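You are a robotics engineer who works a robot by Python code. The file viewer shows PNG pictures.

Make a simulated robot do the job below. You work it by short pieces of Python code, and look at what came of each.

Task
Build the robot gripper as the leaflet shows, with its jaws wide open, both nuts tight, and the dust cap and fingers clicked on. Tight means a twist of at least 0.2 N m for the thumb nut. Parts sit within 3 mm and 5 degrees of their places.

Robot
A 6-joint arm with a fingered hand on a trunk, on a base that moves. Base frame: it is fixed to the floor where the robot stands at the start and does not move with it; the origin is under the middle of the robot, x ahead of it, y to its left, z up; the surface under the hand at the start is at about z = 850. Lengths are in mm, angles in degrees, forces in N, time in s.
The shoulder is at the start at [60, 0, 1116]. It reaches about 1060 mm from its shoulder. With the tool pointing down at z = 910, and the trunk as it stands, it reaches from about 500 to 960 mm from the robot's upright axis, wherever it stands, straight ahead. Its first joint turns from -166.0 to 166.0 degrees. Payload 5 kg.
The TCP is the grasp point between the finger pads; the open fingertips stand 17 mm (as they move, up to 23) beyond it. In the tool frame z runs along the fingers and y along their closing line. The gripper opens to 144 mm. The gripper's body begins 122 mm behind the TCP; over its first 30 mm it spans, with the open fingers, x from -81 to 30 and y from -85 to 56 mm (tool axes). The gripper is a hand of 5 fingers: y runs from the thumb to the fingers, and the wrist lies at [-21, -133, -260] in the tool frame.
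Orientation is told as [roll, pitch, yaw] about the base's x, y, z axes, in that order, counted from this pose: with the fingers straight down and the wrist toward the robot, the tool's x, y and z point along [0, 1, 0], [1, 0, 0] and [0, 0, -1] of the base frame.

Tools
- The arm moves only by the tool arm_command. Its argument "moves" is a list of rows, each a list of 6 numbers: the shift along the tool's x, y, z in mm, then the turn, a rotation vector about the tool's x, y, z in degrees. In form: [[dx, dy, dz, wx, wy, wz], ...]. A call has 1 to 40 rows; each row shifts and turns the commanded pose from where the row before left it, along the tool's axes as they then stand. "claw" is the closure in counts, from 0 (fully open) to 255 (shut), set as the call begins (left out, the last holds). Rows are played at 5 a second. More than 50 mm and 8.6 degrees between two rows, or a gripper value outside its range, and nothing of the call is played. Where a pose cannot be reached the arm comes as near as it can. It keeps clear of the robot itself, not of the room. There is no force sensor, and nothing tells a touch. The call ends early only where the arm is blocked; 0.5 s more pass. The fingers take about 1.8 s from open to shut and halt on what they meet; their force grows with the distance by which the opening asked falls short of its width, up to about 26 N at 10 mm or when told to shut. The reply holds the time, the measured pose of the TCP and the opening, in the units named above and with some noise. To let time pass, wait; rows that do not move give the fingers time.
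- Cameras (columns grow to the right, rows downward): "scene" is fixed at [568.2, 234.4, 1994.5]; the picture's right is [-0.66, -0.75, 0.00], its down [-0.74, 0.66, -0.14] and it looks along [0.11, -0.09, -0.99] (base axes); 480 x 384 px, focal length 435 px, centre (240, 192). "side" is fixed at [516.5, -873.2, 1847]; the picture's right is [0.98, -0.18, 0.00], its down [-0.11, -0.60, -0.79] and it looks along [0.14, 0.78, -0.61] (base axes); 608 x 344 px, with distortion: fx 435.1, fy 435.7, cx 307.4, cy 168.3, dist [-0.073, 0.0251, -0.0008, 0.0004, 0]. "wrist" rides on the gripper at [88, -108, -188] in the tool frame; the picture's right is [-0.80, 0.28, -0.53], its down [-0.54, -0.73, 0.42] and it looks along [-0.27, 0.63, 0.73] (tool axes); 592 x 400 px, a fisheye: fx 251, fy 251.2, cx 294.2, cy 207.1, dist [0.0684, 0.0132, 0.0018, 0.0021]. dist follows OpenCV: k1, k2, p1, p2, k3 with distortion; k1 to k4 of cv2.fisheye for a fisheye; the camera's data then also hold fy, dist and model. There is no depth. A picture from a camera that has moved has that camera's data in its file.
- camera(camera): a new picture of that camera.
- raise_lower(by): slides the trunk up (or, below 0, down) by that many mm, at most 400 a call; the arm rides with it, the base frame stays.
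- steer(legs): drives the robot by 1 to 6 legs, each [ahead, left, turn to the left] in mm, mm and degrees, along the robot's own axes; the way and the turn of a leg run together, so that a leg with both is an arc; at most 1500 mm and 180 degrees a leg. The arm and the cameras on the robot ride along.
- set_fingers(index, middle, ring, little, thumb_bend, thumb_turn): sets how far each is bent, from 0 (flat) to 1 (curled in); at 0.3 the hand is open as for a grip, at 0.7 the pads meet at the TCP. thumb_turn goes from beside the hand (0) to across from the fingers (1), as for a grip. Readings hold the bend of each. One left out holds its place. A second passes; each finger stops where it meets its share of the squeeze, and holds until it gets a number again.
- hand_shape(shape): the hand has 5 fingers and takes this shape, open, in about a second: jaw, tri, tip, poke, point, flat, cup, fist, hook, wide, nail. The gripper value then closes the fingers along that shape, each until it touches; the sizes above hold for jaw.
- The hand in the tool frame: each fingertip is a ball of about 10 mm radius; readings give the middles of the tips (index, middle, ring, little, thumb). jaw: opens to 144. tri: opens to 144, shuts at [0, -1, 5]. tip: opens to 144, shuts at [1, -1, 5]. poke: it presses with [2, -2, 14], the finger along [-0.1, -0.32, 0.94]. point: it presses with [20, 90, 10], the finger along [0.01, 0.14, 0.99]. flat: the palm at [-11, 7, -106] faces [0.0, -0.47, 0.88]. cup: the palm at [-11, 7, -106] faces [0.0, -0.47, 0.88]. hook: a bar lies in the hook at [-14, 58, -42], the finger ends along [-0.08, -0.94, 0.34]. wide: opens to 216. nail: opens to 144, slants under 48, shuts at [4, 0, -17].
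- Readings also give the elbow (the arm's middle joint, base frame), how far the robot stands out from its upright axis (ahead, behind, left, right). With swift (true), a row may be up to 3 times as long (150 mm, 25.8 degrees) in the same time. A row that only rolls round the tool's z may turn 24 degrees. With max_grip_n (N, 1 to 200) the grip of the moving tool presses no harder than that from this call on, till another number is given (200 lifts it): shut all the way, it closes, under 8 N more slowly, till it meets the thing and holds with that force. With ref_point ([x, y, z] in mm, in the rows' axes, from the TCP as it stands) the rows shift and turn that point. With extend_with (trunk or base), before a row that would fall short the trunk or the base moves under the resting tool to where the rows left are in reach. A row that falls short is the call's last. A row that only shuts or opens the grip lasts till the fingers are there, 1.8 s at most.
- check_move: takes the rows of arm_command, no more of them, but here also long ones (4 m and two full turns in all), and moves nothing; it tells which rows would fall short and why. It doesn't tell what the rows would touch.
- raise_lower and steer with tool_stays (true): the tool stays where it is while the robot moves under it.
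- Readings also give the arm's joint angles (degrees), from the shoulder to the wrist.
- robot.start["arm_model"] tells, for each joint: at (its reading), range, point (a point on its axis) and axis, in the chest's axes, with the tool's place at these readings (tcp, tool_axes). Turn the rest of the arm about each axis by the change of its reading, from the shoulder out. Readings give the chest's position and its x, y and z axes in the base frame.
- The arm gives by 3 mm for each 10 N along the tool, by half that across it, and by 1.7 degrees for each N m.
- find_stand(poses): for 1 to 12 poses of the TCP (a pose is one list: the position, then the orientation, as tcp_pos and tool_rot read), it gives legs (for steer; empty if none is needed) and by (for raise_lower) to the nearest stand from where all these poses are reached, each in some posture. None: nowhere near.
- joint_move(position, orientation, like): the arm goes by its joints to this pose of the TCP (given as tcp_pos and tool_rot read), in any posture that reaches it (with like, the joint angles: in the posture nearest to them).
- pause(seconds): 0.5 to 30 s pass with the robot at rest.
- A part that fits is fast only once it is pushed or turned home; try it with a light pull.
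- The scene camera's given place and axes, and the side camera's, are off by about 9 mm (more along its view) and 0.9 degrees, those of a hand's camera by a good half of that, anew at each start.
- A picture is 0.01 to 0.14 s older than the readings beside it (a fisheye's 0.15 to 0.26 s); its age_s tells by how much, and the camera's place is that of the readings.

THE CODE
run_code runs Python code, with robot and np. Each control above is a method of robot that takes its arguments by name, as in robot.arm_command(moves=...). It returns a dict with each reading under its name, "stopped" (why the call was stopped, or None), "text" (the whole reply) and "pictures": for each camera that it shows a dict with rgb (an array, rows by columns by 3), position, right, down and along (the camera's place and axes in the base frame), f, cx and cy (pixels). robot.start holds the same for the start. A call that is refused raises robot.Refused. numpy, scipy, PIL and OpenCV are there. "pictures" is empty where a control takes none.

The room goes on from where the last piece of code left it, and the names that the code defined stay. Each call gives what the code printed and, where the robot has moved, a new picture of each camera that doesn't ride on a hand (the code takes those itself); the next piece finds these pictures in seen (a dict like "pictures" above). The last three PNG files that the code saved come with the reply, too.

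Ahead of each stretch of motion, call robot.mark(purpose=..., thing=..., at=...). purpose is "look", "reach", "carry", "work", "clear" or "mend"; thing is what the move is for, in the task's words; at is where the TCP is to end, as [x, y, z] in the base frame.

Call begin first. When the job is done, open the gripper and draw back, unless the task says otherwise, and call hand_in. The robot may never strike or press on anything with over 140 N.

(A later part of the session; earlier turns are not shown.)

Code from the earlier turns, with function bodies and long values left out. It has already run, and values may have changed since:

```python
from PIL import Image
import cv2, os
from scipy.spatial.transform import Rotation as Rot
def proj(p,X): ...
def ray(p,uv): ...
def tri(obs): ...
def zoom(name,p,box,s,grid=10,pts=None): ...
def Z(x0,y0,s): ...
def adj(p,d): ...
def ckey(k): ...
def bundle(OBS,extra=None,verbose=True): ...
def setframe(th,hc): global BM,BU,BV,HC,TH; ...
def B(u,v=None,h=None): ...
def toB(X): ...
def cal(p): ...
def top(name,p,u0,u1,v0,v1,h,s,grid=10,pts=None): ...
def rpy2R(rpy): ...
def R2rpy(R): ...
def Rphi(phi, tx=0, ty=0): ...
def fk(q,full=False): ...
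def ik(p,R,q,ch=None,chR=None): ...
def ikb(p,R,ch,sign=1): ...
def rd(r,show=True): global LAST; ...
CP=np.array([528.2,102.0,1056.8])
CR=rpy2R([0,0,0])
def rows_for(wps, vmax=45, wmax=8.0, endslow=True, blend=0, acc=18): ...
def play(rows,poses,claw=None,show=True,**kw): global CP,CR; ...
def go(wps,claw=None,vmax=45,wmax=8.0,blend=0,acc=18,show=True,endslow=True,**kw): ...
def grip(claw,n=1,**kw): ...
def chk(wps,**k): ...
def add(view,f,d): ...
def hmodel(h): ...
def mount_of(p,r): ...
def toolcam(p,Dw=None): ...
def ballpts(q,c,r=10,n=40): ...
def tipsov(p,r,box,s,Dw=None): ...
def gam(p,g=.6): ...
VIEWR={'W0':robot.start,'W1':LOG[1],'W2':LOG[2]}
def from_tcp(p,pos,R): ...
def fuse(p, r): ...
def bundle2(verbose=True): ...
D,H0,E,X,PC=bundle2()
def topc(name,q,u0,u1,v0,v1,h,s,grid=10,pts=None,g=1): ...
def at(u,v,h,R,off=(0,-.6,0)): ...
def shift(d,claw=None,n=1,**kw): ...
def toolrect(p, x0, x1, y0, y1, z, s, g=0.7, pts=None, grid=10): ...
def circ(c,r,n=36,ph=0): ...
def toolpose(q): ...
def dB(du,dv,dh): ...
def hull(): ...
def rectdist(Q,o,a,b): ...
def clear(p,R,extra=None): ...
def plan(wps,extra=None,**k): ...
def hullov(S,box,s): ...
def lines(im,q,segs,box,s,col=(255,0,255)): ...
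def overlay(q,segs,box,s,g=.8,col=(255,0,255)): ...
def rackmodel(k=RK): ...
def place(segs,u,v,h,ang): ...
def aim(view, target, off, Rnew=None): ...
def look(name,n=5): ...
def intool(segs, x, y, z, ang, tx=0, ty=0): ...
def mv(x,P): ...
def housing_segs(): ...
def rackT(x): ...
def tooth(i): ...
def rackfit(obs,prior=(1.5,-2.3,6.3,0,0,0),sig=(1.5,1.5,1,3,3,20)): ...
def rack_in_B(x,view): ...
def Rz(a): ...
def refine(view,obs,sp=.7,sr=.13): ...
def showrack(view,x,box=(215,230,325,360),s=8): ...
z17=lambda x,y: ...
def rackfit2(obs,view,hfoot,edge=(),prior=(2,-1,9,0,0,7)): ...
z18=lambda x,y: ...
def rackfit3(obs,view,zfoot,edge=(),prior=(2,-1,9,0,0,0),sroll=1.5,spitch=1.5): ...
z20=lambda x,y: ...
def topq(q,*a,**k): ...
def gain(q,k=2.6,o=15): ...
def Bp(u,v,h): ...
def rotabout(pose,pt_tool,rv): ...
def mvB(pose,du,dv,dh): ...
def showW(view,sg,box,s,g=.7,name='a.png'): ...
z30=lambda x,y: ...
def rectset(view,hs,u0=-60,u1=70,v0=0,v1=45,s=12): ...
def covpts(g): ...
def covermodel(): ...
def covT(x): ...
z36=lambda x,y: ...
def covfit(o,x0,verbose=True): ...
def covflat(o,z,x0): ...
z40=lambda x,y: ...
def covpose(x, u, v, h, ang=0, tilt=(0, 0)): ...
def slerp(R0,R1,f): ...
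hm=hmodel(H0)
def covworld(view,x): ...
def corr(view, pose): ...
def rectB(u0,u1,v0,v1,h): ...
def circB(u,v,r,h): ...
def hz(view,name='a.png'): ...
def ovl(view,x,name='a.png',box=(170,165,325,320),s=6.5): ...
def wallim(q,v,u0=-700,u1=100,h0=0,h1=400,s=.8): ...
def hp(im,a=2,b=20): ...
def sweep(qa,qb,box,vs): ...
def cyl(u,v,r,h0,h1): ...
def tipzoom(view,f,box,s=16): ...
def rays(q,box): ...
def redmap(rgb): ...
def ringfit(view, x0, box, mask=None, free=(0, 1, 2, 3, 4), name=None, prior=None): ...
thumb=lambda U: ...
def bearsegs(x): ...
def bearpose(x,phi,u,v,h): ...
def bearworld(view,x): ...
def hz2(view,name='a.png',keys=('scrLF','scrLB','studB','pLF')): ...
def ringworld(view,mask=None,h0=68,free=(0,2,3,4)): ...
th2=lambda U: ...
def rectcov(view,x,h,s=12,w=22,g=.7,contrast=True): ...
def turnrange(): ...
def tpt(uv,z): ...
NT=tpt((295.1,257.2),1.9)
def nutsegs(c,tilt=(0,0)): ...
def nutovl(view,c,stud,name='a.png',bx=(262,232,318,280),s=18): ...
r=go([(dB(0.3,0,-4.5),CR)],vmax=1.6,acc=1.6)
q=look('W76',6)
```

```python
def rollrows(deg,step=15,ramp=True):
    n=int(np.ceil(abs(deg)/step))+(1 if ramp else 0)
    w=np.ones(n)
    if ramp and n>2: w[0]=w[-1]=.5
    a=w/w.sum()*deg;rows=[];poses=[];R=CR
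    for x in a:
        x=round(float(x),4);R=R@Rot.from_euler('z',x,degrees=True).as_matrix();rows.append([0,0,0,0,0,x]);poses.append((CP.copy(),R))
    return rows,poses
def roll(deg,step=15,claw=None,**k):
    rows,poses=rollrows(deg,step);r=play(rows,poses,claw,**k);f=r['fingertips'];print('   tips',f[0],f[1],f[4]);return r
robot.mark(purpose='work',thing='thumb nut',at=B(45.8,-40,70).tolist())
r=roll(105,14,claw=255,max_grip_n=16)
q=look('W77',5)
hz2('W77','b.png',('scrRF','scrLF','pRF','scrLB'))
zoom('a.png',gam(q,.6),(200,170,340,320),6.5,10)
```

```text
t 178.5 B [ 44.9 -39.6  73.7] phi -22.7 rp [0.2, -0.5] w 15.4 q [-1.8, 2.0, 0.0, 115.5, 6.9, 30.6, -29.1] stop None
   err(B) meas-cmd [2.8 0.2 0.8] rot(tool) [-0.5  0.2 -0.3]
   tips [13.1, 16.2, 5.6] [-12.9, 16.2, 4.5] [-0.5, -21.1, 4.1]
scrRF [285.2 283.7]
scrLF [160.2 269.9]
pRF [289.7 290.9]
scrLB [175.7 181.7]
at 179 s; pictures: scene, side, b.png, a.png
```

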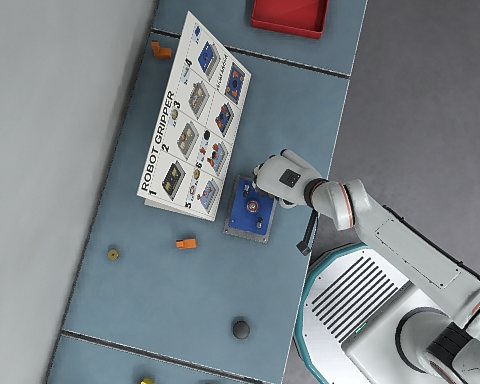

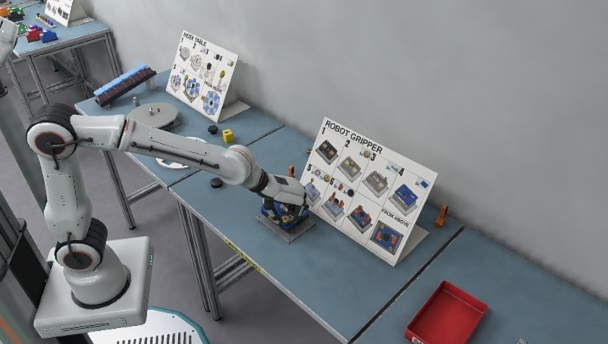

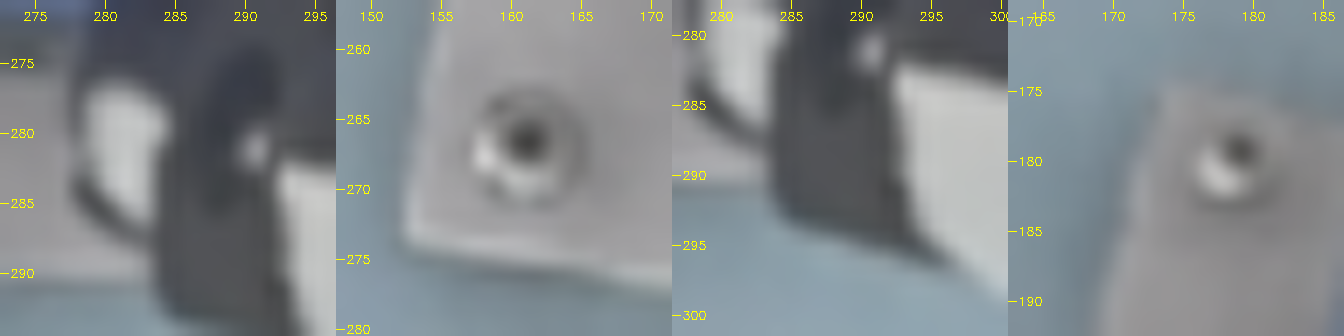

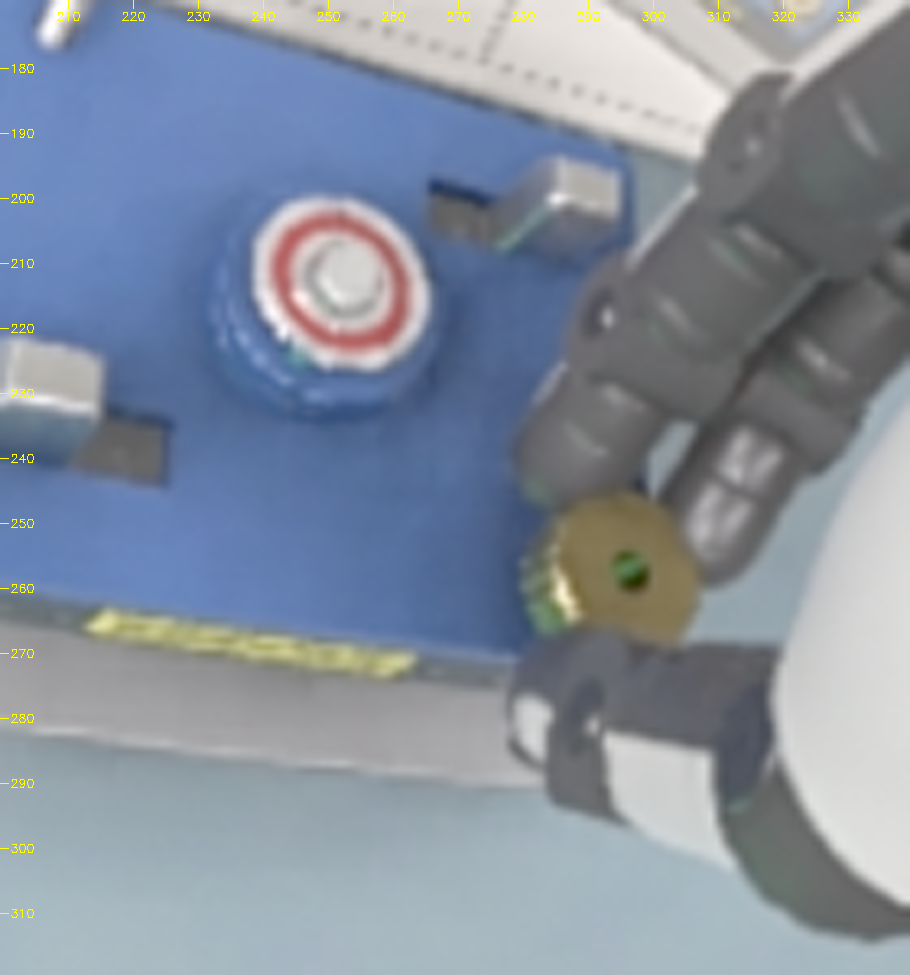

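```python
def axish(view,uv,stud):
    q=PC[view];o=toB(np.array(q['position']));d=ray(q,uv)@BM
    s_=((np.array(stud)-o[:2])@d[:2])/(d[:2]@d[:2]);P=o+s_*d
    print(view,'nut top h %.2f'%P[2],'miss',(P[:2]-stud).round(2).tolist());return P[2]
SF=(45.8,-40);SB=(-45.8,40)
refine('W75',{'scrRF':(250.6,289.5),'scrLF':(277.0,190.5),'pRF':(241.3,294.2),'pLF':(272.2,184.7),'scrRB':(322.9,313.5)})
axish('W75',(295.5,257.8),SF)
refine('W76',{'scrRF':(251.4,289.5),'scrLF':(277.8,190.1),'pRF':(242.2,294.1),'pLF':(272.8,184.0),'scrRB':(323.9,313.5)})
axish('W76',(295.9,258.3),SF)
z=Z(200,170,6.5)
refine('W77',{'scrLF':(161.2,266.7),'scrLB':(179.0,179.2),'pLF':(152.3,273.8),'pLB':(173.7,174.3),(0,0,68.7):z(349,276),(49,22.5,71):z(620,206),(-20,-31.9,52.3):z(170,486)},sp=1.5,sr=.8)
axish('W77',z(631,571),SF)
```

```text
W75 corr [-0.5  0.2  0.5 -0.  -0.1  0. ] res 0.33690893749701445 tool [ 45.6 -39.2  75.9] cmd [ 41.8 -39.8  77.4]
W75 nut top h 74.81 miss [0.23, 0.21]
W76 corr [-0.5  0.2  0.4 -0.  -0.1  0. ] res 0.36808700828240143 tool [ 45.5 -39.5  73.9] cmd [ 42.1 -39.8  72.9]
W76 nut top h 72.86 miss [0.45, 0.4]
W77 corr [ 0.5  1.4 -1.1  0.1 -0.5 -0.9] res 1.1885818360726716 tool [ 44.8 -40.9  74.1] cmd [ 42.1 -39.8  72.9]
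W77 nut top h 72.24 miss [0.15, -0.28]
at 179 s; pictures: none, as the robot has not moved
```

```python
def screwrows(deg,dz,step=14):
    # pure rolls, with the sinking put into the first and the last (short) rows
    sg=np.sign(deg);n=int(np.ceil((abs(deg)-14)/step));a=[7*sg]+[(deg-14*sg)/n]*n+[7*sg]
    rows=[];poses=[];p,R=CP.copy(),CR
    for i,x in enumerate(a):
        d=round(dz/2,4) if i in(0,len(a)-1) else 0;x=round(float(x),4)
        p=p+R@np.array([0,0,d]);R=R@Rot.from_euler('z',x,degrees=True).as_matrix();rows.append([0,0,d,0,0,x]);poses.append((p.copy(),R))
    return rows,poses
rows,poses=screwrows(127,1.0)
print(robot.check_move(moves=rows)['text'][:200], min(clear(p,R)[0] for p,R in poses))
r=play(rows,poses);f=r['fingertips'];print(f[0],f[1],f[4])
q=look('W78',6)
zoom('a.png',gam(q,.6),(180,150,400,350),5,10)
for k in ['scrRF','scrLF','scrLB','scrRB','pRF','pLF','studB']: print(k,proj(q,hm[k]))
```

```text
every row is in reach
fingertips at the last pose, as now bent (base frame): [[625.0, 45.0, 915.0], [602.0, 56.0, 916.0], [591.0, 85.0, 1014.0], [576.0, 94.0, 1021.0], [628.0, 85.0, 917.0]] 85.66881405994728
t 181.4 B [ 43.7 -38.8  73.3] phi -150.0 rp [0.4, -0.1] w 14.7 q [-18.2, 32.4, 0.0, 74.3, -69.6, 123.4, 92.1] stop None
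   err(B) meas-cmd [1.5 1.  1.4] rot(tool) [-0.1  0.4 -0. ]
[13.1, 16.4, 6.2] [-12.9, 16.2, 4.5] [1.5, -20.2, 4.2]
scrRF [261.2 247.4]
scrLF [325.9 341.8]
scrLB [268.6 404.9]
scrRB [187.2 294.3]
pRF [261.3 239.9]
pLF [331.1 342.2]
studB [290.1 388.5]
at 181 s; pictures: scene, side, a.png
```

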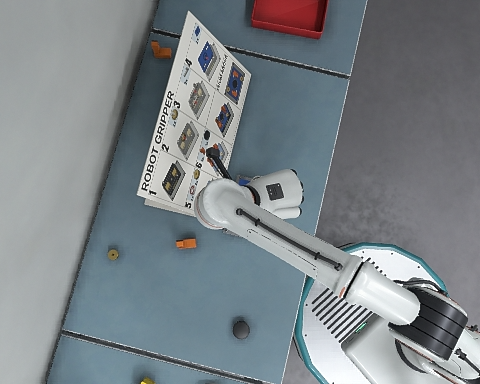

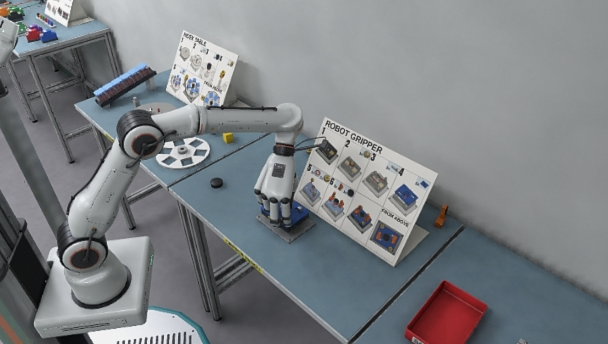

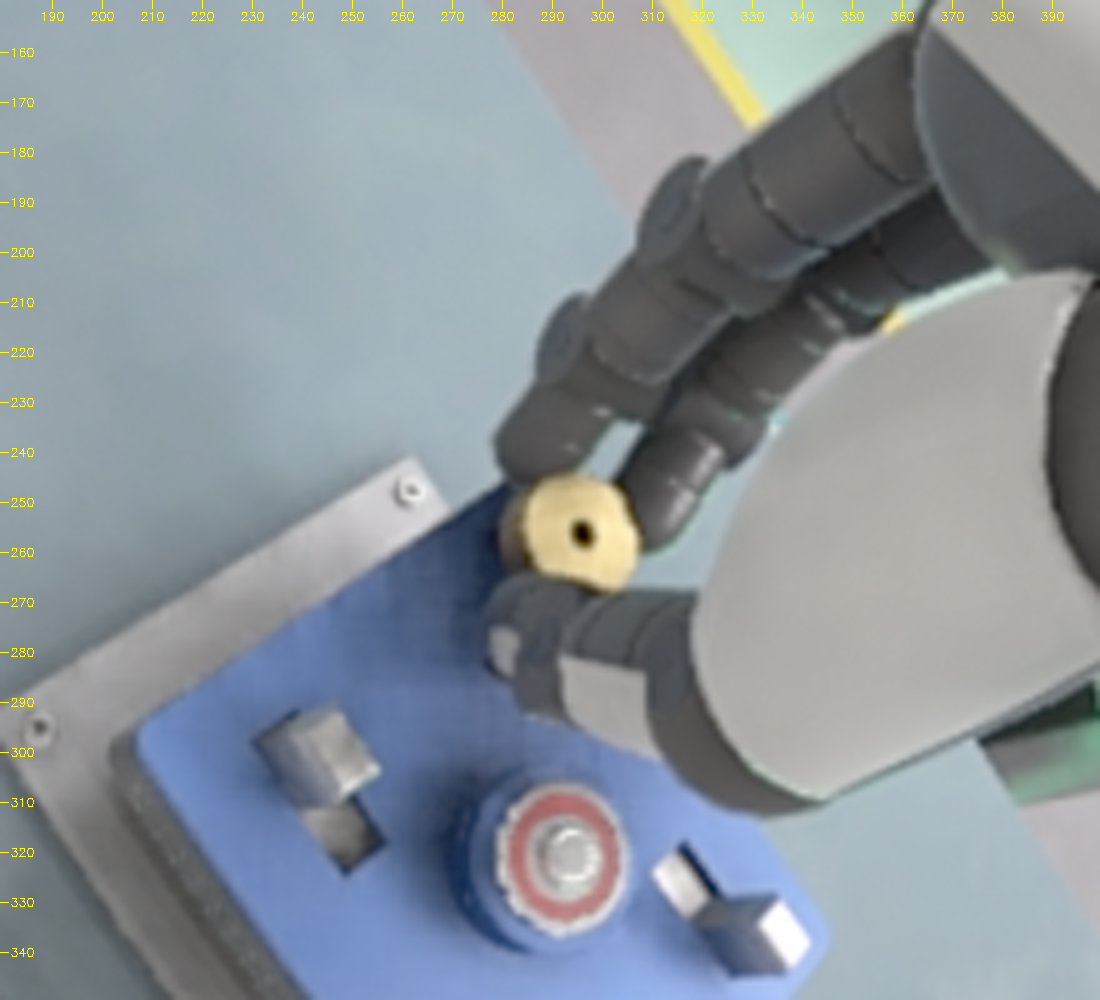

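```python
z=Z(180,150,5)
def darkspot(q,uv,r=2.2):
    g=q['rgb'].mean(2);x,y=uv
    for it in range(4):
        x0,y0=int(round(x)),int(round(y));Y,X_=np.mgrid[y0-5:y0+6,x0-5:x0+6];G=g[y0-5:y0+6,x0-5:x0+6]
        d=np.hypot(X_-x,Y-y);ref=np.median(G[(d>r)&(d<r+1.5)]);w=np.clip(ref-G,0,None)*np.clip(r+.5-d,0,1)
        x,y=(w*X_).sum()/w.sum(),(w*Y).sum()/w.sum()
    return (x,y)
q=PC['W78']
o={'scrRF':darkspot(q,z(413,491),1.5),'scrRB':darkspot(q,z(41,727),1.8),'pRF':z(412,456),(0,0,68.7):z(571,855),(20,31.9,52.3):z(347,877),(20,21.1,52.3):z(387,843),(-20,-31.9,52.3):z(685,843),(49.7,31.9,52.3):z(251,741)}
print(o)
refine('W78',o,sp=1.2,sr=.4)
hh=darkspot(q,z(582,533),3.2);print(hh);axish('W78',hh,SF)
for v in ('W75','W76','W77'):
    print(v,toB(toolpose(PC[v])[0]))
```

```text
{'scrRF': (np.float64(261.755851542357), np.float64(247.5739465065104)), 'scrRB': (np.float64(187.4894518740992), np.float64(294.95452189195527)), 'pRF': (261.9, 240.7), (0, 0, 68.7): (293.7, 320.5), (20, 31.9, 52.3): (248.9, 324.9), (20, 21.1, 52.3): (256.9, 318.1), (-20, -31.9, 52.3): (316.5, 318.1), (49.7, 31.9, 52.3): (229.7, 297.7)}
W78 corr [-0.4  0.5 -0.3  0.2 -0.1  0. ] res 0.7406621819842484 tool [ 45.1 -38.7  73.3] cmd [ 42.1 -39.8  71.9]
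(np.float64(296.0222285736277), np.float64(256.3495182631566))
W78 nut top h 71.53 miss [0.22, -0.03]
W75 [ 45.6 -39.2  75.9]
W76 [ 45.5 -39.5  73.9]
W77 [ 44.8 -40.9  74.1]
at 181 s; pictures: none, as the robot has not moved
```

```python
def windback(deg,claw=195):
    rows,poses=rollrows(-deg,21)
    return play([[0]*6]+rows,[(CP,CR)]+poses,claw)
def stroke(deg,dz,N=26,step=16):
    rows,poses=screwrows(deg,dz,step)
    r=play([[0]*6]*2+rows,[(CP,CR)]*2+poses,255,max_grip_n=N);f=r['fingertips'];print('   tips',f[0],f[1],f[4],r['bend']);return r
r=windback(234);print(r['fingertips'])
q=look('W79',4)
a=zoom(None,gam(q,.6),(235,180,335,320),6,10)
r=stroke(234,1.4)
q=look('W80',6)
b=zoom(None,gam(q,.6),(235,180,335,320),6,10)
Image.fromarray(np.hstack([a,b])).save('a.png')
```

```text
t 186.4 B [ 43.8 -38.8  70.6] phi 83.9 rp [0.0, -0.1] w 31.3 q [3.7, 35.3, 0.0, 69.9, -9.0, 118.0, -165.0] stop None
   err(B) meas-cmd [ 1.7  1.1 -1.3] rot(tool) [-0.1 -0.   0.1]
[[12.3, 27.0, 5.9], [-11.8, 26.6, 6.0], [-35.2, -9.3, -79.2], [-51.8, -12.2, -88.4], [-0.5, -28.1, 3.9]]
t 191.8 B [ 44.  -40.2  71.5] phi -150.0 rp [0.3, -0.1] w 12.9 q [-18.1, 32.3, 0.0, 74.7, -69.2, 122.9, 92.7] stop None
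   err(B) meas-cmd [ 1.9 -0.4  1. ] rot(tool) [-0.1  0.3 -0. ]
   tips [13.8, 14.7, 6.0] [-12.8, 13.3, 5.0] [0.6, -21.4, 4.2] [0.67, 0.68, 1.0, 1.0, 0.64, 1.0]
at 192 s; pictures: scene, side, a.png
```

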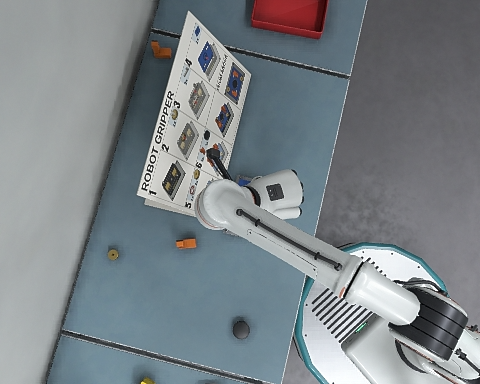

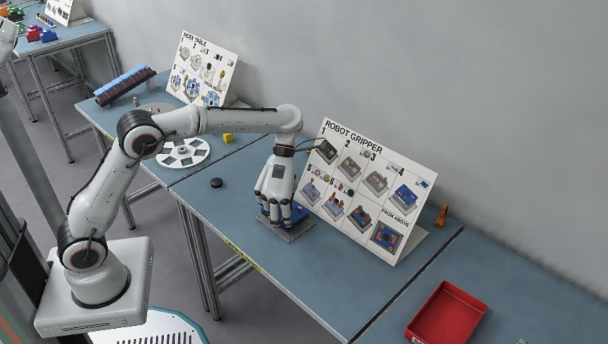

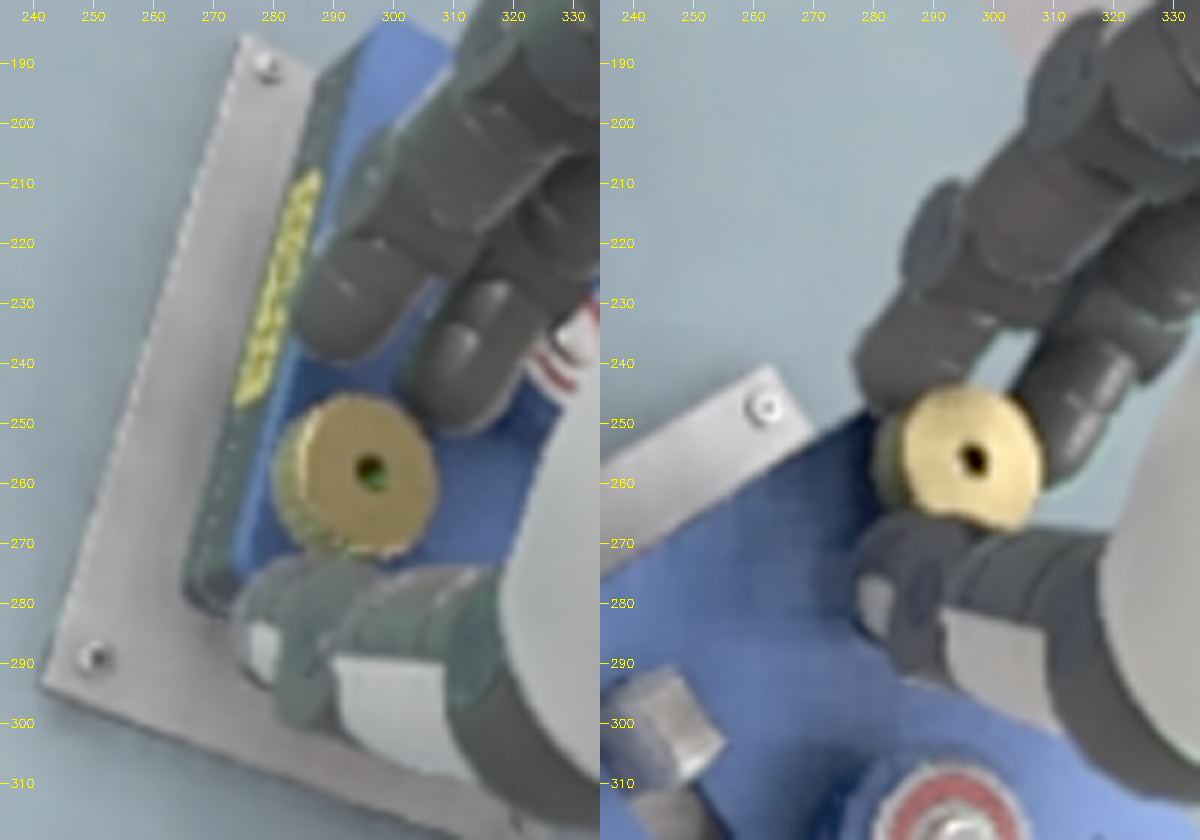

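```python
def track(qa,qb,uv,guess,w=7):
    A=qa['rgb'].astype(np.float32);Bm=qb['rgb'].astype(np.float32)
    def patch(I,c): return cv2.getRectSubPix(I,(2*w+1,2*w+1),(float(c[0]),float(c[1]))).astype(float)
    a=patch(A,uv);a=a-a.mean((0,1));a/=np.linalg.norm(a)
    def cost(c):
        b=patch(Bm,c);b=b-b.mean((0,1));return -(a*b).sum()/np.linalg.norm(b)
    best=min(((cost((guess[0]+dx,guess[1]+dy)),guess[0]+dx,guess[1]+dy) for dx in np.arange(-3,3.1,.5) for dy in np.arange(-3,3.1,.5)))
    best=min(((cost((best[1]+dx,best[2]+dy)),best[1]+dx,best[2]+dy) for dx in np.arange(-.5,.51,.1) for dy in np.arange(-.5,.51,.1)))
    return (best[1],best[2]),-best[0]
def relrefine(view,ref,keys,sp=1.5,sr=.5,w=7,show=False):
    qa=PC[ref];qb=cal(fuse(globals()[view],VIEWR[view]));o={}
    for k in keys:
        P=hm[k] if isinstance(k,str) else B(*k)
        uv,sc_=track(qa,qb,proj(qa,P),proj(qb,P),w)
        if show:print(k,np.round(uv,1),'%.2f'%sc_)
        if sc_>.75:o[k]=uv
    print(len(o),'of',len(keys));return refine(view,o,sp,sr)
KF=['scrRF','scrRB','pRF',(0,0,68.7),(20,26.5,52.3),(42,26.5,71),(-20,-26.5,52.3),(-42,-26.5,71),(61,47,52.3)]
relrefine('W80','W78',KF)
hh=darkspot(PC['W80'],(297,256),3.2);print(hh);axish('W80',hh,SF)
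z=Z(235,180,6)
refine('W79',{'scrRF':z(99,658),'scrLF':z(271,67),'pRF':z(43,685),'pLF':z(243,33),'scrRB':z(516,823)})
axish('W79',z(372,473),SF)
```

```text
9 of 9
W80 corr [ 0.5  0.7  0.3  0.2 -0.3 -0.1] res 0.6083064948287529 tool [ 45.3 -40.   70.1] cmd [ 42.1 -39.8  70.5]
(np.float64(296.85569382144365), np.float64(256.134570671323))
W80 nut top h 71.29 miss [0.4, -0.06]
W79 corr [ 0.1  0.1 -0.1 -0.   0.1 -0. ] res 2.7855441423526486 tool [ 44.8 -38.8  71.6] cmd [ 42.1 -39.8  71.9]
W79 nut top h 72.81 miss [0.67, 0.64]
at 192 s; pictures: none, as the robot has not moved
```

```python
KR=['scrRF','scrLF','pRF','pLF',(20,-48.3,42),(-20,-48.3,42),(60,-47,52.3),(-60,-47,52.3)]
def nuttop(view,guess,stud):
    # fit the hole (dark) by its outline in the red channel
    q=PC[view];g=q['rgb'][...,0].astype(float);x,y=guess
    x0,y0=int(round(x)),int(round(y));Y,X_=np.mgrid[y0-6:y0+7,x0-6:x0+7];G=g[y0-6:y0+7,x0-6:x0+7]
    d=np.hypot(X_-x,Y-y);ref=np.median(G[(d>4.3)&(d<6)]);w=np.clip((ref-G)/(0.25*ref),0,1)*(d<4.6)
    uv=((w*X_).sum()/w.sum(),(w*Y).sum()/w.sum());print('   hole',np.round(uv,2).tolist(),end=' ');return axish(view,uv,stud)
for v in ('W74','W75','W79'): relrefine(v,'W76',KR,w=6)
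for v,g in (('W74',(295.1,257.2)),('W75',(295.5,257.8)),('W76',(295.9,258.3)),('W79',(296.5,258.3)),('W77',(296.6,257.3)),('W78',(296,256.3)),('W80',(296.9,256.1))): nuttop(v,g,SF)
ims=[topc(None,PC[v],20,72,-66,-14,72,7,10,g=.7) for v in ('W76','W79','W77','W78','W80')]
Image.fromarray(np.vstack([np.hstack(ims[:3]),np.hstack(ims[3:]+[ims[0]*0])])).save('a.png')
```

```text
8 of 8
W74 corr [-0.8  2.  -0.3  0.3 -0.1  0. ] res 2.065259256238562 tool [ 46.7 -38.7  81. ] cmd [ 41.8 -39.1  82.4]
8 of 8
W75 corr [-0.8  0.4 -0.2  0.  -0.1  0. ] res 0.4663274957338217 tool [ 45.9 -39.7  76.3] cmd [ 41.8 -39.8  77.4]
7 of 8
W79 corr [-0.2  0.   0.8 -0.1 -0.  -0. ] res 0.2704596453046406 tool [ 44.6 -38.9  70.6] cmd [ 42.1 -39.8  71.9]
   hole [295.54, 257.05] W74 nut top h 80.11 miss [0.61, 0.57]
   hole [295.58, 257.74] W75 nut top h 74.65 miss [0.15, 0.13]
   hole [295.77, 257.97] W76 nut top h 72.90 miss [0.19, 0.17]
   hole [296.69, 258.4] W79 nut top h 72.06 miss [0.63, 0.6]
   hole [296.54, 257.5] W77 nut top h 72.09 miss [0.21, -0.38]
   hole [295.8, 256.26] W78 nut top h 71.28 miss [0.39, -0.06]
   hole [296.47, 255.96] W80 nut top h 70.88 miss [0.71, -0.11]
at 192 s; pictures: a.png
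```

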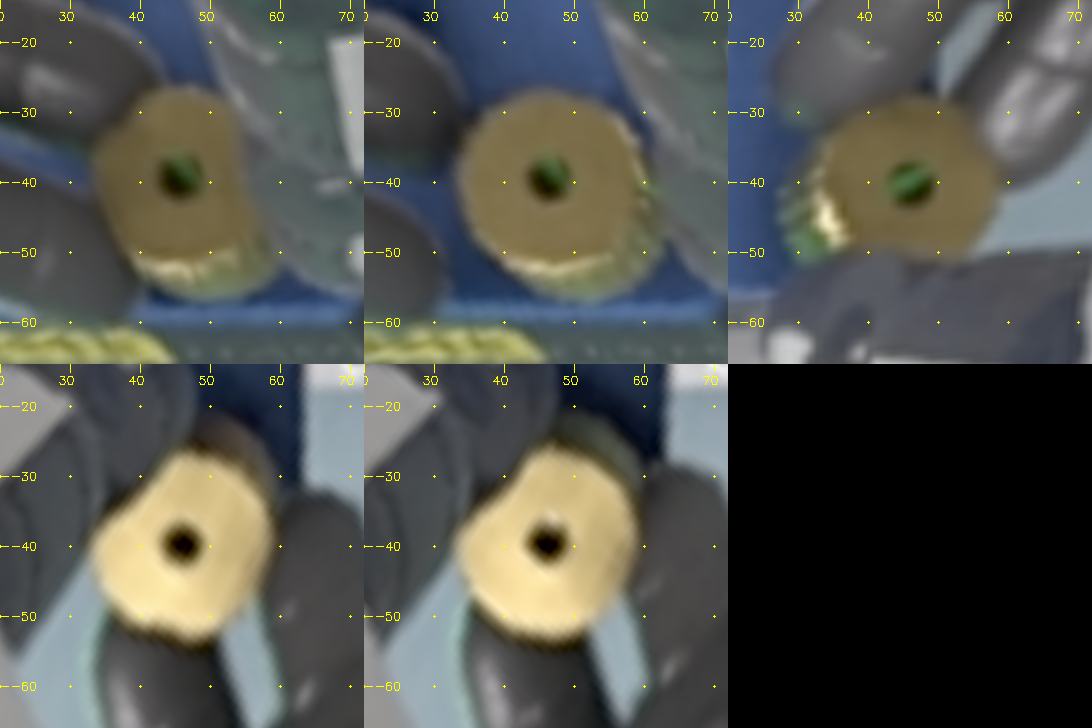

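```python
def nuth(view,ref,stud,keys,href):
    relrefine(view,ref,keys,w=6)
    qa,qb=PC[ref],PC[view];P=B(stud[0],stud[1],href)
    uv,sc_=track(qa,qb,proj(qa,P),proj(qb,P),8)
    print('   match %.2f'%sc_,end=' ');return axish(view,uv,stud)
r=windback(234)
look('W81',6);h81=nuth('W81','W79',SF,KR,72.06)
rows,poses=screwrows(254,0.5,18);print(robot.check_move(moves=rows)['text'][:100], min(clear(p,R)[0] for p,R in poses))
```

```text
t 196.7 B [ 43.7 -38.8  71. ] phi 83.8 rp [-0.3, 0.1] w 33.3 q [3.7, 35.1, 0.0, 70.3, -8.5, 117.3, -164.9] stop None
   err(B) meas-cmd [1.6 1.  0.5] rot(tool) [ 0.1 -0.3  0.2]
8 of 8
W81 corr [-1.   0.5  1.7 -0.1  0.2  0. ] res 0.3884954631139692 tool [ 44.6 -38.2  69.7] cmd [ 42.1 -39.8  70.5]
   match 0.99 W81 nut top h 71.50 miss [0.04, 0.04]
every row is in reach
fingertips at the last pose, as now bent (base frame): [[610.0, 38.0, 914.0],  84.72218623924171
at 197 s; pictures: scene, side
```

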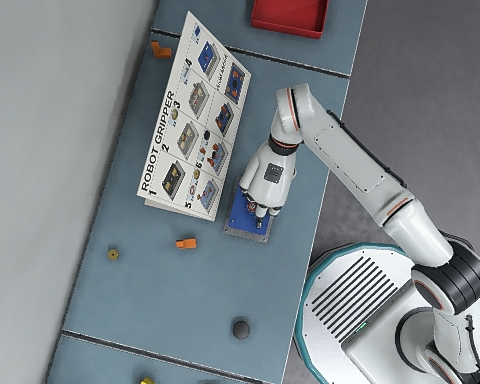

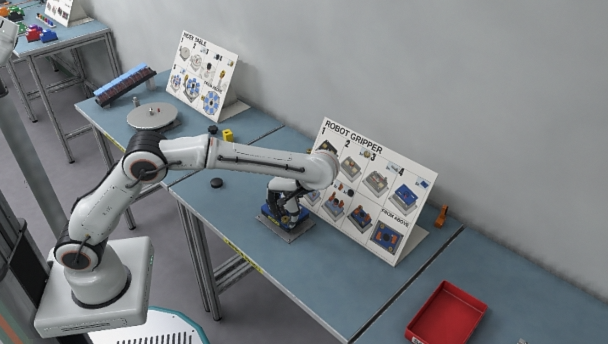

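```python
r=stroke(254,-0.4,26,18)
look('W82',3);a=zoom(None,gam(PC['W82'],.6),(235,180,335,320),6,10)
r=windback(254)
look('W83',6);h83=nuth('W83','W79',SF,KR,72.06)
b=zoom(None,gam(PC['W83'],.6),(235,180,335,320),6,10)
Image.fromarray(np.hstack([a,b])).save('a.png')
```

```text
t 202.3 B [ 45.6 -40.6  71.1] phi -170.0 rp [0.5, -0.1] w 11.3 q [-15.4, 38.7, 0.0, 64.6, -72.5, 139.8, 95.8] stop None
   err(B) meas-cmd [ 3.4 -0.8  0.2] rot(tool) [-0.1  0.5 -0. ]
   tips [14.3, 12.9, 5.9] [-10.7, 14.0, 5.9] [1.8, -20.9, 3.1] [0.67, 0.68, 1.0, 1.0, 0.64, 1.0]
t 207.4 B [ 42.7 -39.   70.9] phi 84.0 rp [-0.3, -0.1] w 32.5 q [3.7, 35.2, 0.0, 70.1, -8.8, 117.8, -165.3] stop None
   err(B) meas-cmd [ 0.6  0.9 -0. ] rot(tool) [-0.1 -0.3 -0. ]
8 of 8
W83 corr [-0.7 -0.9  1.4 -0.5  0.1  0.4] res 0.30160421615167365 tool [ 44.3 -38.8  69.4] cmd [ 42.1 -39.8  70.9]
   match 0.99 W83 nut top h 71.07 miss [-0.05, -0.05]
at 207 s; pictures: scene, side, a.png
```

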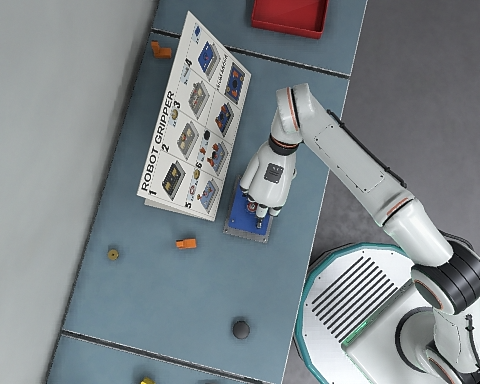

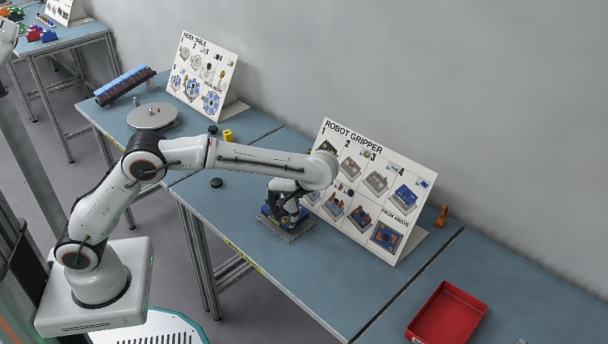

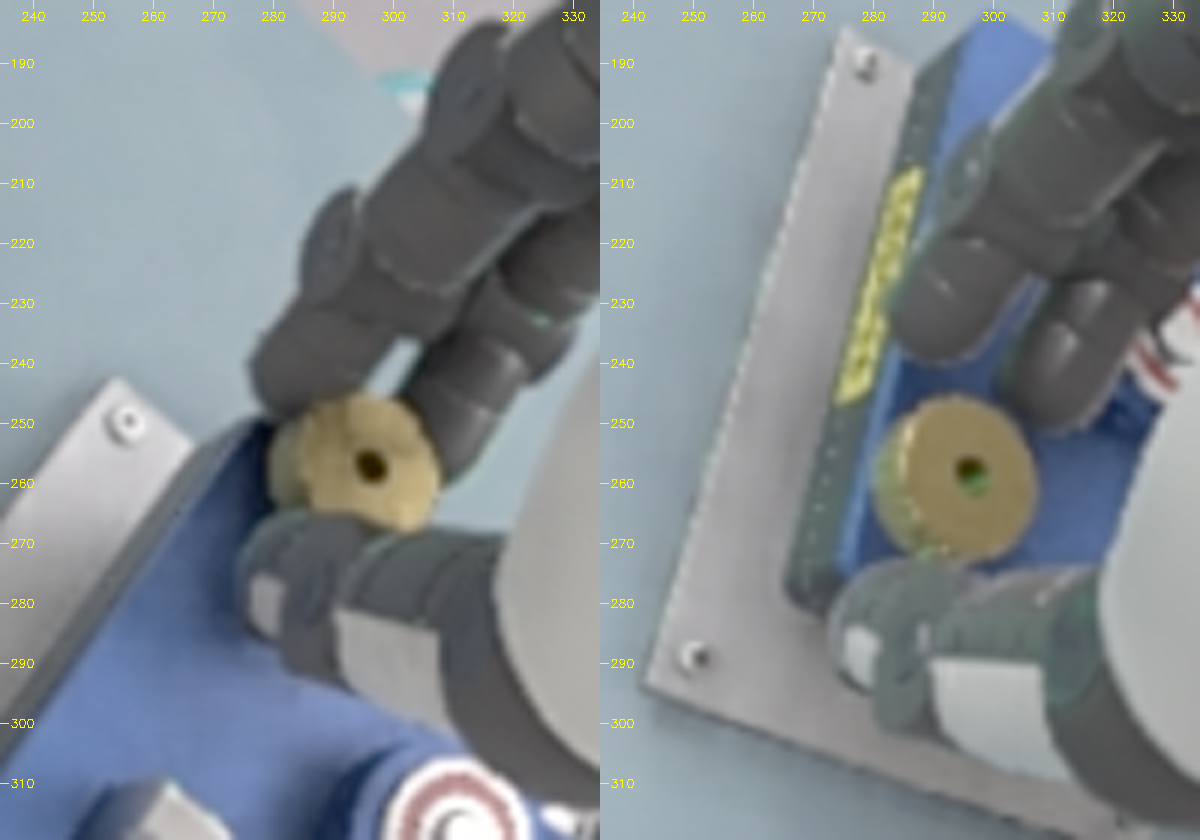

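```python
def twist(r):
    f=np.array(r['fingertips']);return (f[0,0]+f[1,0])/2-f[4,0]
r=stroke(254,0,26,18);print('twist',twist(r))
look('W84',5)
KB=['scrRF','pRF',(0,0,68.7),(20,26.5,52.3),(42,26.5,71),(61,47,52.3),(79.7,0,4.7),'scrRB']
refine('W82',{'scrRF':darkspot(PC['W82'],Z(235,180,6)(129,421),1.5),'pRF':Z(235,180,6)(118,374),(0,0,68.7):Z(235,180,6)(462,833)},sp=1,sr=.3)
h82=nuttop('W82',(296.5,257),SF)
h84=nuth('W84','W82',SF,KB,h82)
a=zoom(None,gam(PC['W82'],.6),(235,180,335,320),6,10);b=zoom(None,gam(PC['W84'],.6),(235,180,335,320),6,10)
Image.fromarray(np.hstack([a,b])).save('a.png')
```

```text
t 213.4 B [ 45.7 -39.7  70.5] phi -170.2 rp [0.4, 0.1] w 15.8 q [-15.2, 38.7, 0.0, 64.6, -72.1, 139.5, 96.1] stop None
   err(B) meas-cmd [ 3.6  0.1 -0.4] rot(tool) [0.1 0.4 0.2]
   tips [13.3, 13.4, 5.0] [-13.1, 14.2, 4.7] [1.1, -20.7, 3.1] [0.68, 0.68, 1.0, 1.0, 0.63, 1.0]
twist -0.9999999999999996
W82 corr [ 0.3  0.1 -1.9 -0.1 -0.3 -0.5] res 2.1742639442861105 tool [ 46.3 -39.   71.6] cmd [ 42.1 -39.8  70.9]
   hole [296.04, 256.79] W82 nut top h 69.65 miss [0.6, -0.33]
8 of 8
W84 corr [-2.7 -2.8  0.1 -0.7  0.5  0.8] res 0.47604932359274693 tool [ 46.7 -38.6  70.7] cmd [ 42.1 -39.8  70.9]
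   match 0.96 W84 nut top h 68.50 miss [-0.08, 0.05]
at 213 s; pictures: scene, side, a.png
```

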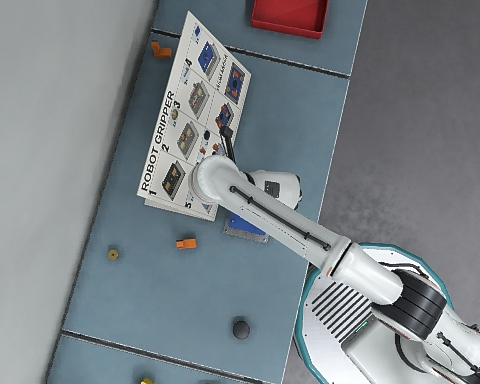

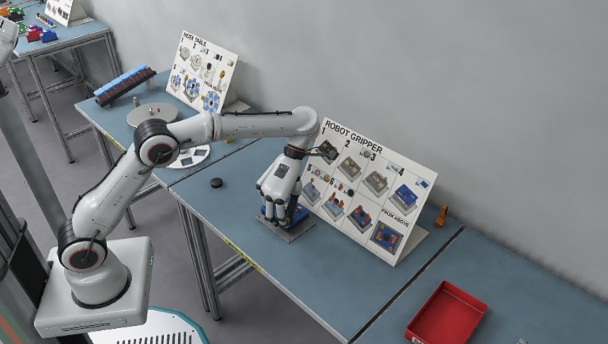

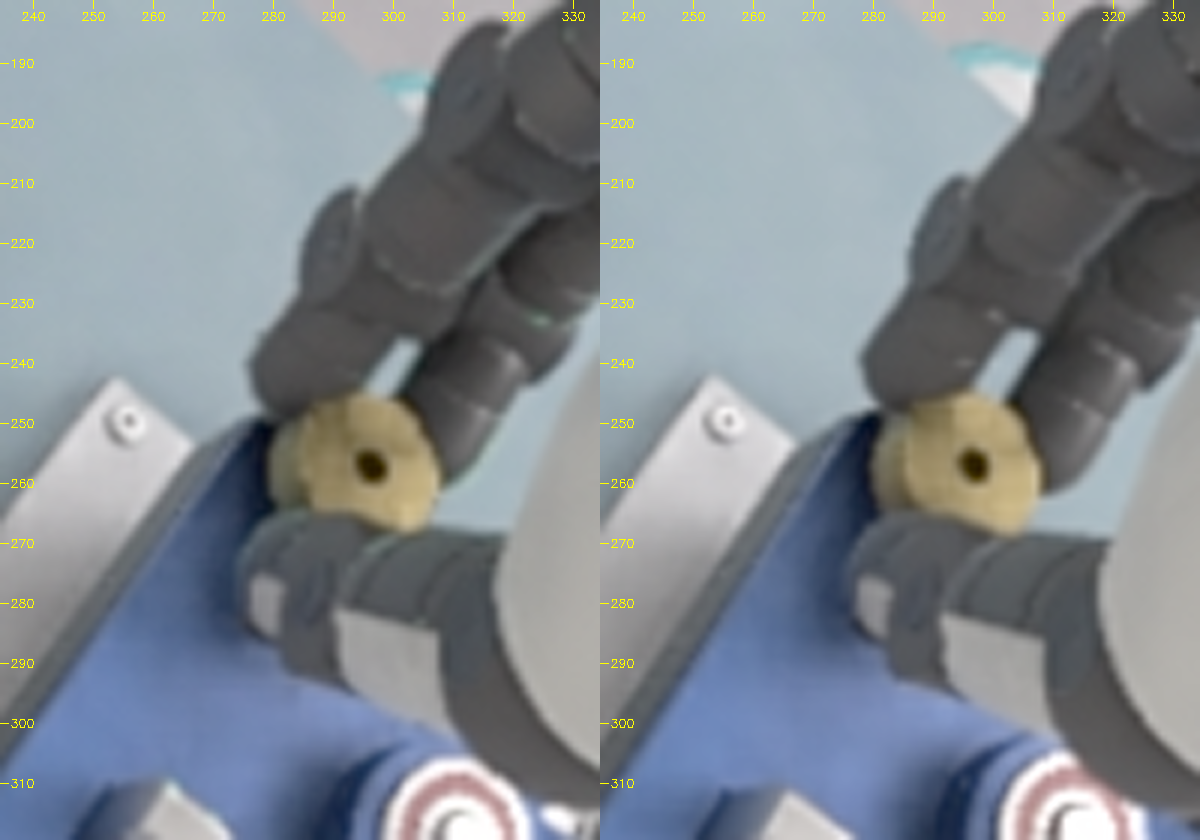

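```python
r=windback(254)
look('W85',6);h85=nuth('W85','W79',SF,KR,72.06)
r=stroke(254,0,26,18);print('twist',twist(r))
look('W86',5)
a=zoom(None,gam(PC['W85'],.6),(235,180,335,320),6,10);b=zoom(None,gam(PC['W86'],.6),(235,180,335,320),6,10)
Image.fromarray(np.hstack([a,b])).save('a.png')
```

```text
t 218.5 B [ 43.2 -38.4  71.6] phi 84.1 rp [-0.2, -0.2] w 33.4 q [3.8, 35.5, 0.0, 69.7, -9.0, 118.2, -165.5] stop None
   err(B) meas-cmd [1.1 1.5 0.7] rot(tool) [-0.2 -0.2 -0.1]
8 of 8
W85 corr [-0.8  0.2  1.4 -0.2  0.  -0.2] res 0.8475037110030144 tool [ 45.  -38.2  70. ] cmd [ 42.1 -39.8  70.9]
   match 0.98 W85 nut top h 70.42 miss [-0.26, -0.25]
t 223.9 B [ 44.8 -39.3  69.9] phi -170.0 rp [0.7, -0.3] w 9.1 q [-15.4, 38.8, 0.0, 64.5, -72.8, 139.8, 95.8] stop None
   err(B) meas-cmd [ 2.6  0.5 -1. ] rot(tool) [-0.3  0.7 -0. ]
   tips [13.3, 10.4, 6.3] [-13.7, 11.1, 5.5] [1.0, -19.3, 4.1] [0.69, 0.69, 1.0, 1.0, 0.65, 1.0]
twist -1.1999999999999993
at 224 s; pictures: scene, side, a.png
```

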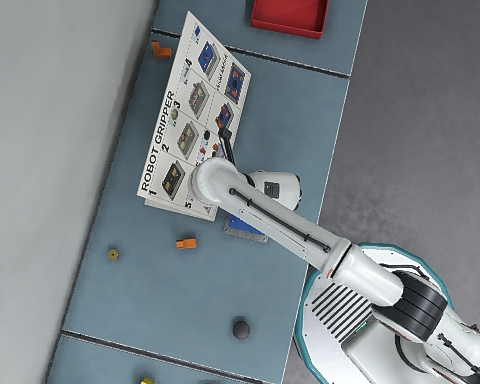

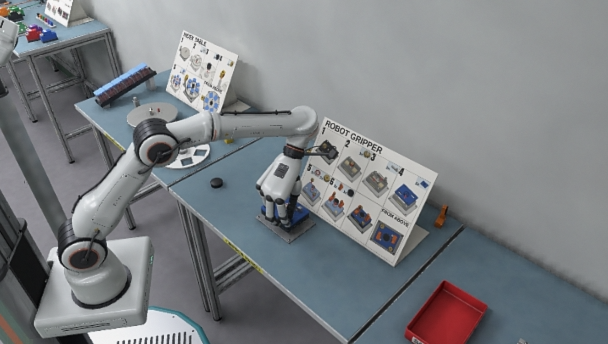

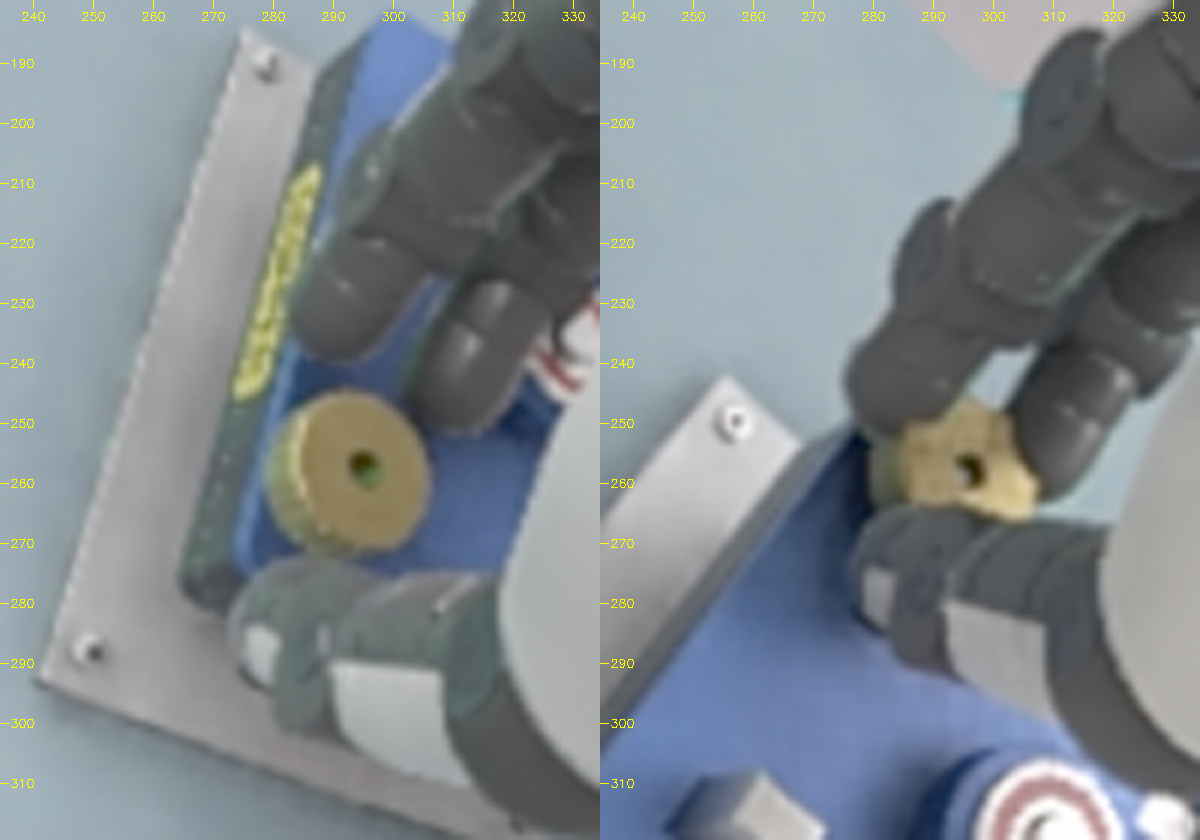

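```python
def windback(deg,claw=195):
    rows,poses=rollrows(-deg,22)
    return play([[0]*6]+rows,[(CP,CR)]+poses,claw)
r=windback(254)
look('W87',6);h87=nuth('W87','W79',SF,KR,72.06);nuth('W87','W85',SF,KR,h85)
a=zoom(None,gam(PC['W85'],.6),(262,232,318,280),10,10);b=zoom(None,gam(PC['W87'],.6),(262,232,318,280),10,10)
Image.fromarray(np.hstack([a,b])).save('a.png')
```

```text
t 229.0 B [ 44.1 -38.4  70.4] phi 84.3 rp [-0.2, 0.0] w 33.8 q [3.8, 35.5, 0.0, 69.8, -9.2, 118.3, -165.7] stop None
   err(B) meas-cmd [ 2.   1.5 -0.5] rot(tool) [-0.  -0.2 -0.3]
8 of 8
W87 corr [-0.2 -1.   1.6 -0.3  0.2  0.1] res 0.911052386470999 tool [ 45.  -38.2  69.6] cmd [ 42.1 -39.8  70.9]
   match 0.98 W87 nut top h 69.73 miss [0.05, 0.05]
8 of 8
W87 corr [ 0.1 -1.2  1.2 -0.3  0.1  0.1] res 0.23432319192048112 tool [ 45.  -38.2  70. ] cmd [ 42.1 -39.8  70.9]
   match 0.98 W87 nut top h 70.01 miss [0.22, 0.21]
at 229 s; pictures: scene, side, a.png
```

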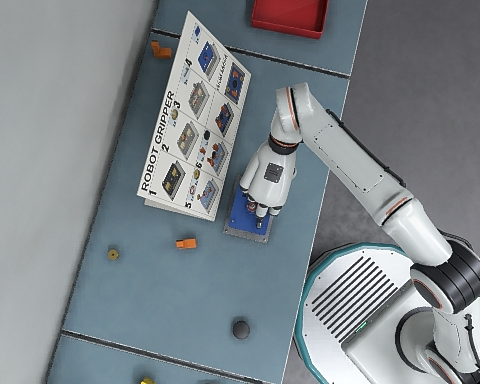

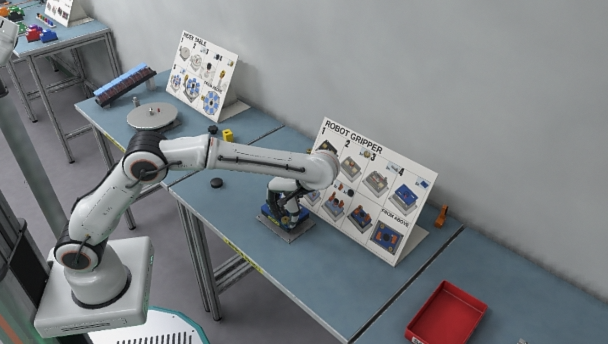

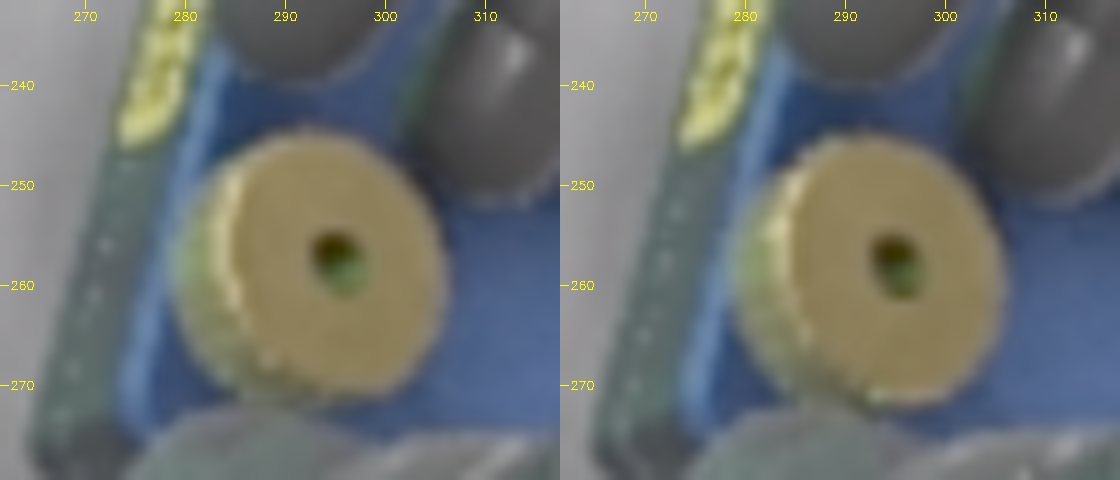

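```python
r=stroke(254,0,26,18);print('twist',twist(r))
look('W88',5)
ims=[zoom(None,gam(PC[v],.6),(262,215,328,300),7,10) for v in ('W84','W86','W88')]
Image.fromarray(np.hstack(ims)).save('a.png')
```

```text
t 234.3 B [ 46.5 -39.2  71.3] phi -170.0 rp [0.5, 0.0] w 12.8 q [-15.4, 38.7, 0.0, 64.7, -72.3, 139.3, 96.1] stop None
   err(B) meas-cmd [4.4 0.6 0.4] rot(tool) [ 0.   0.5 -0. ]
   tips [11.9, 15.0, 6.4] [-13.1, 15.1, 5.3] [1.7, -19.9, 4.2] [0.67, 0.68, 1.0, 1.0, 0.64, 1.0]
twist -2.3
at 234 s; pictures: scene, side, a.png
```

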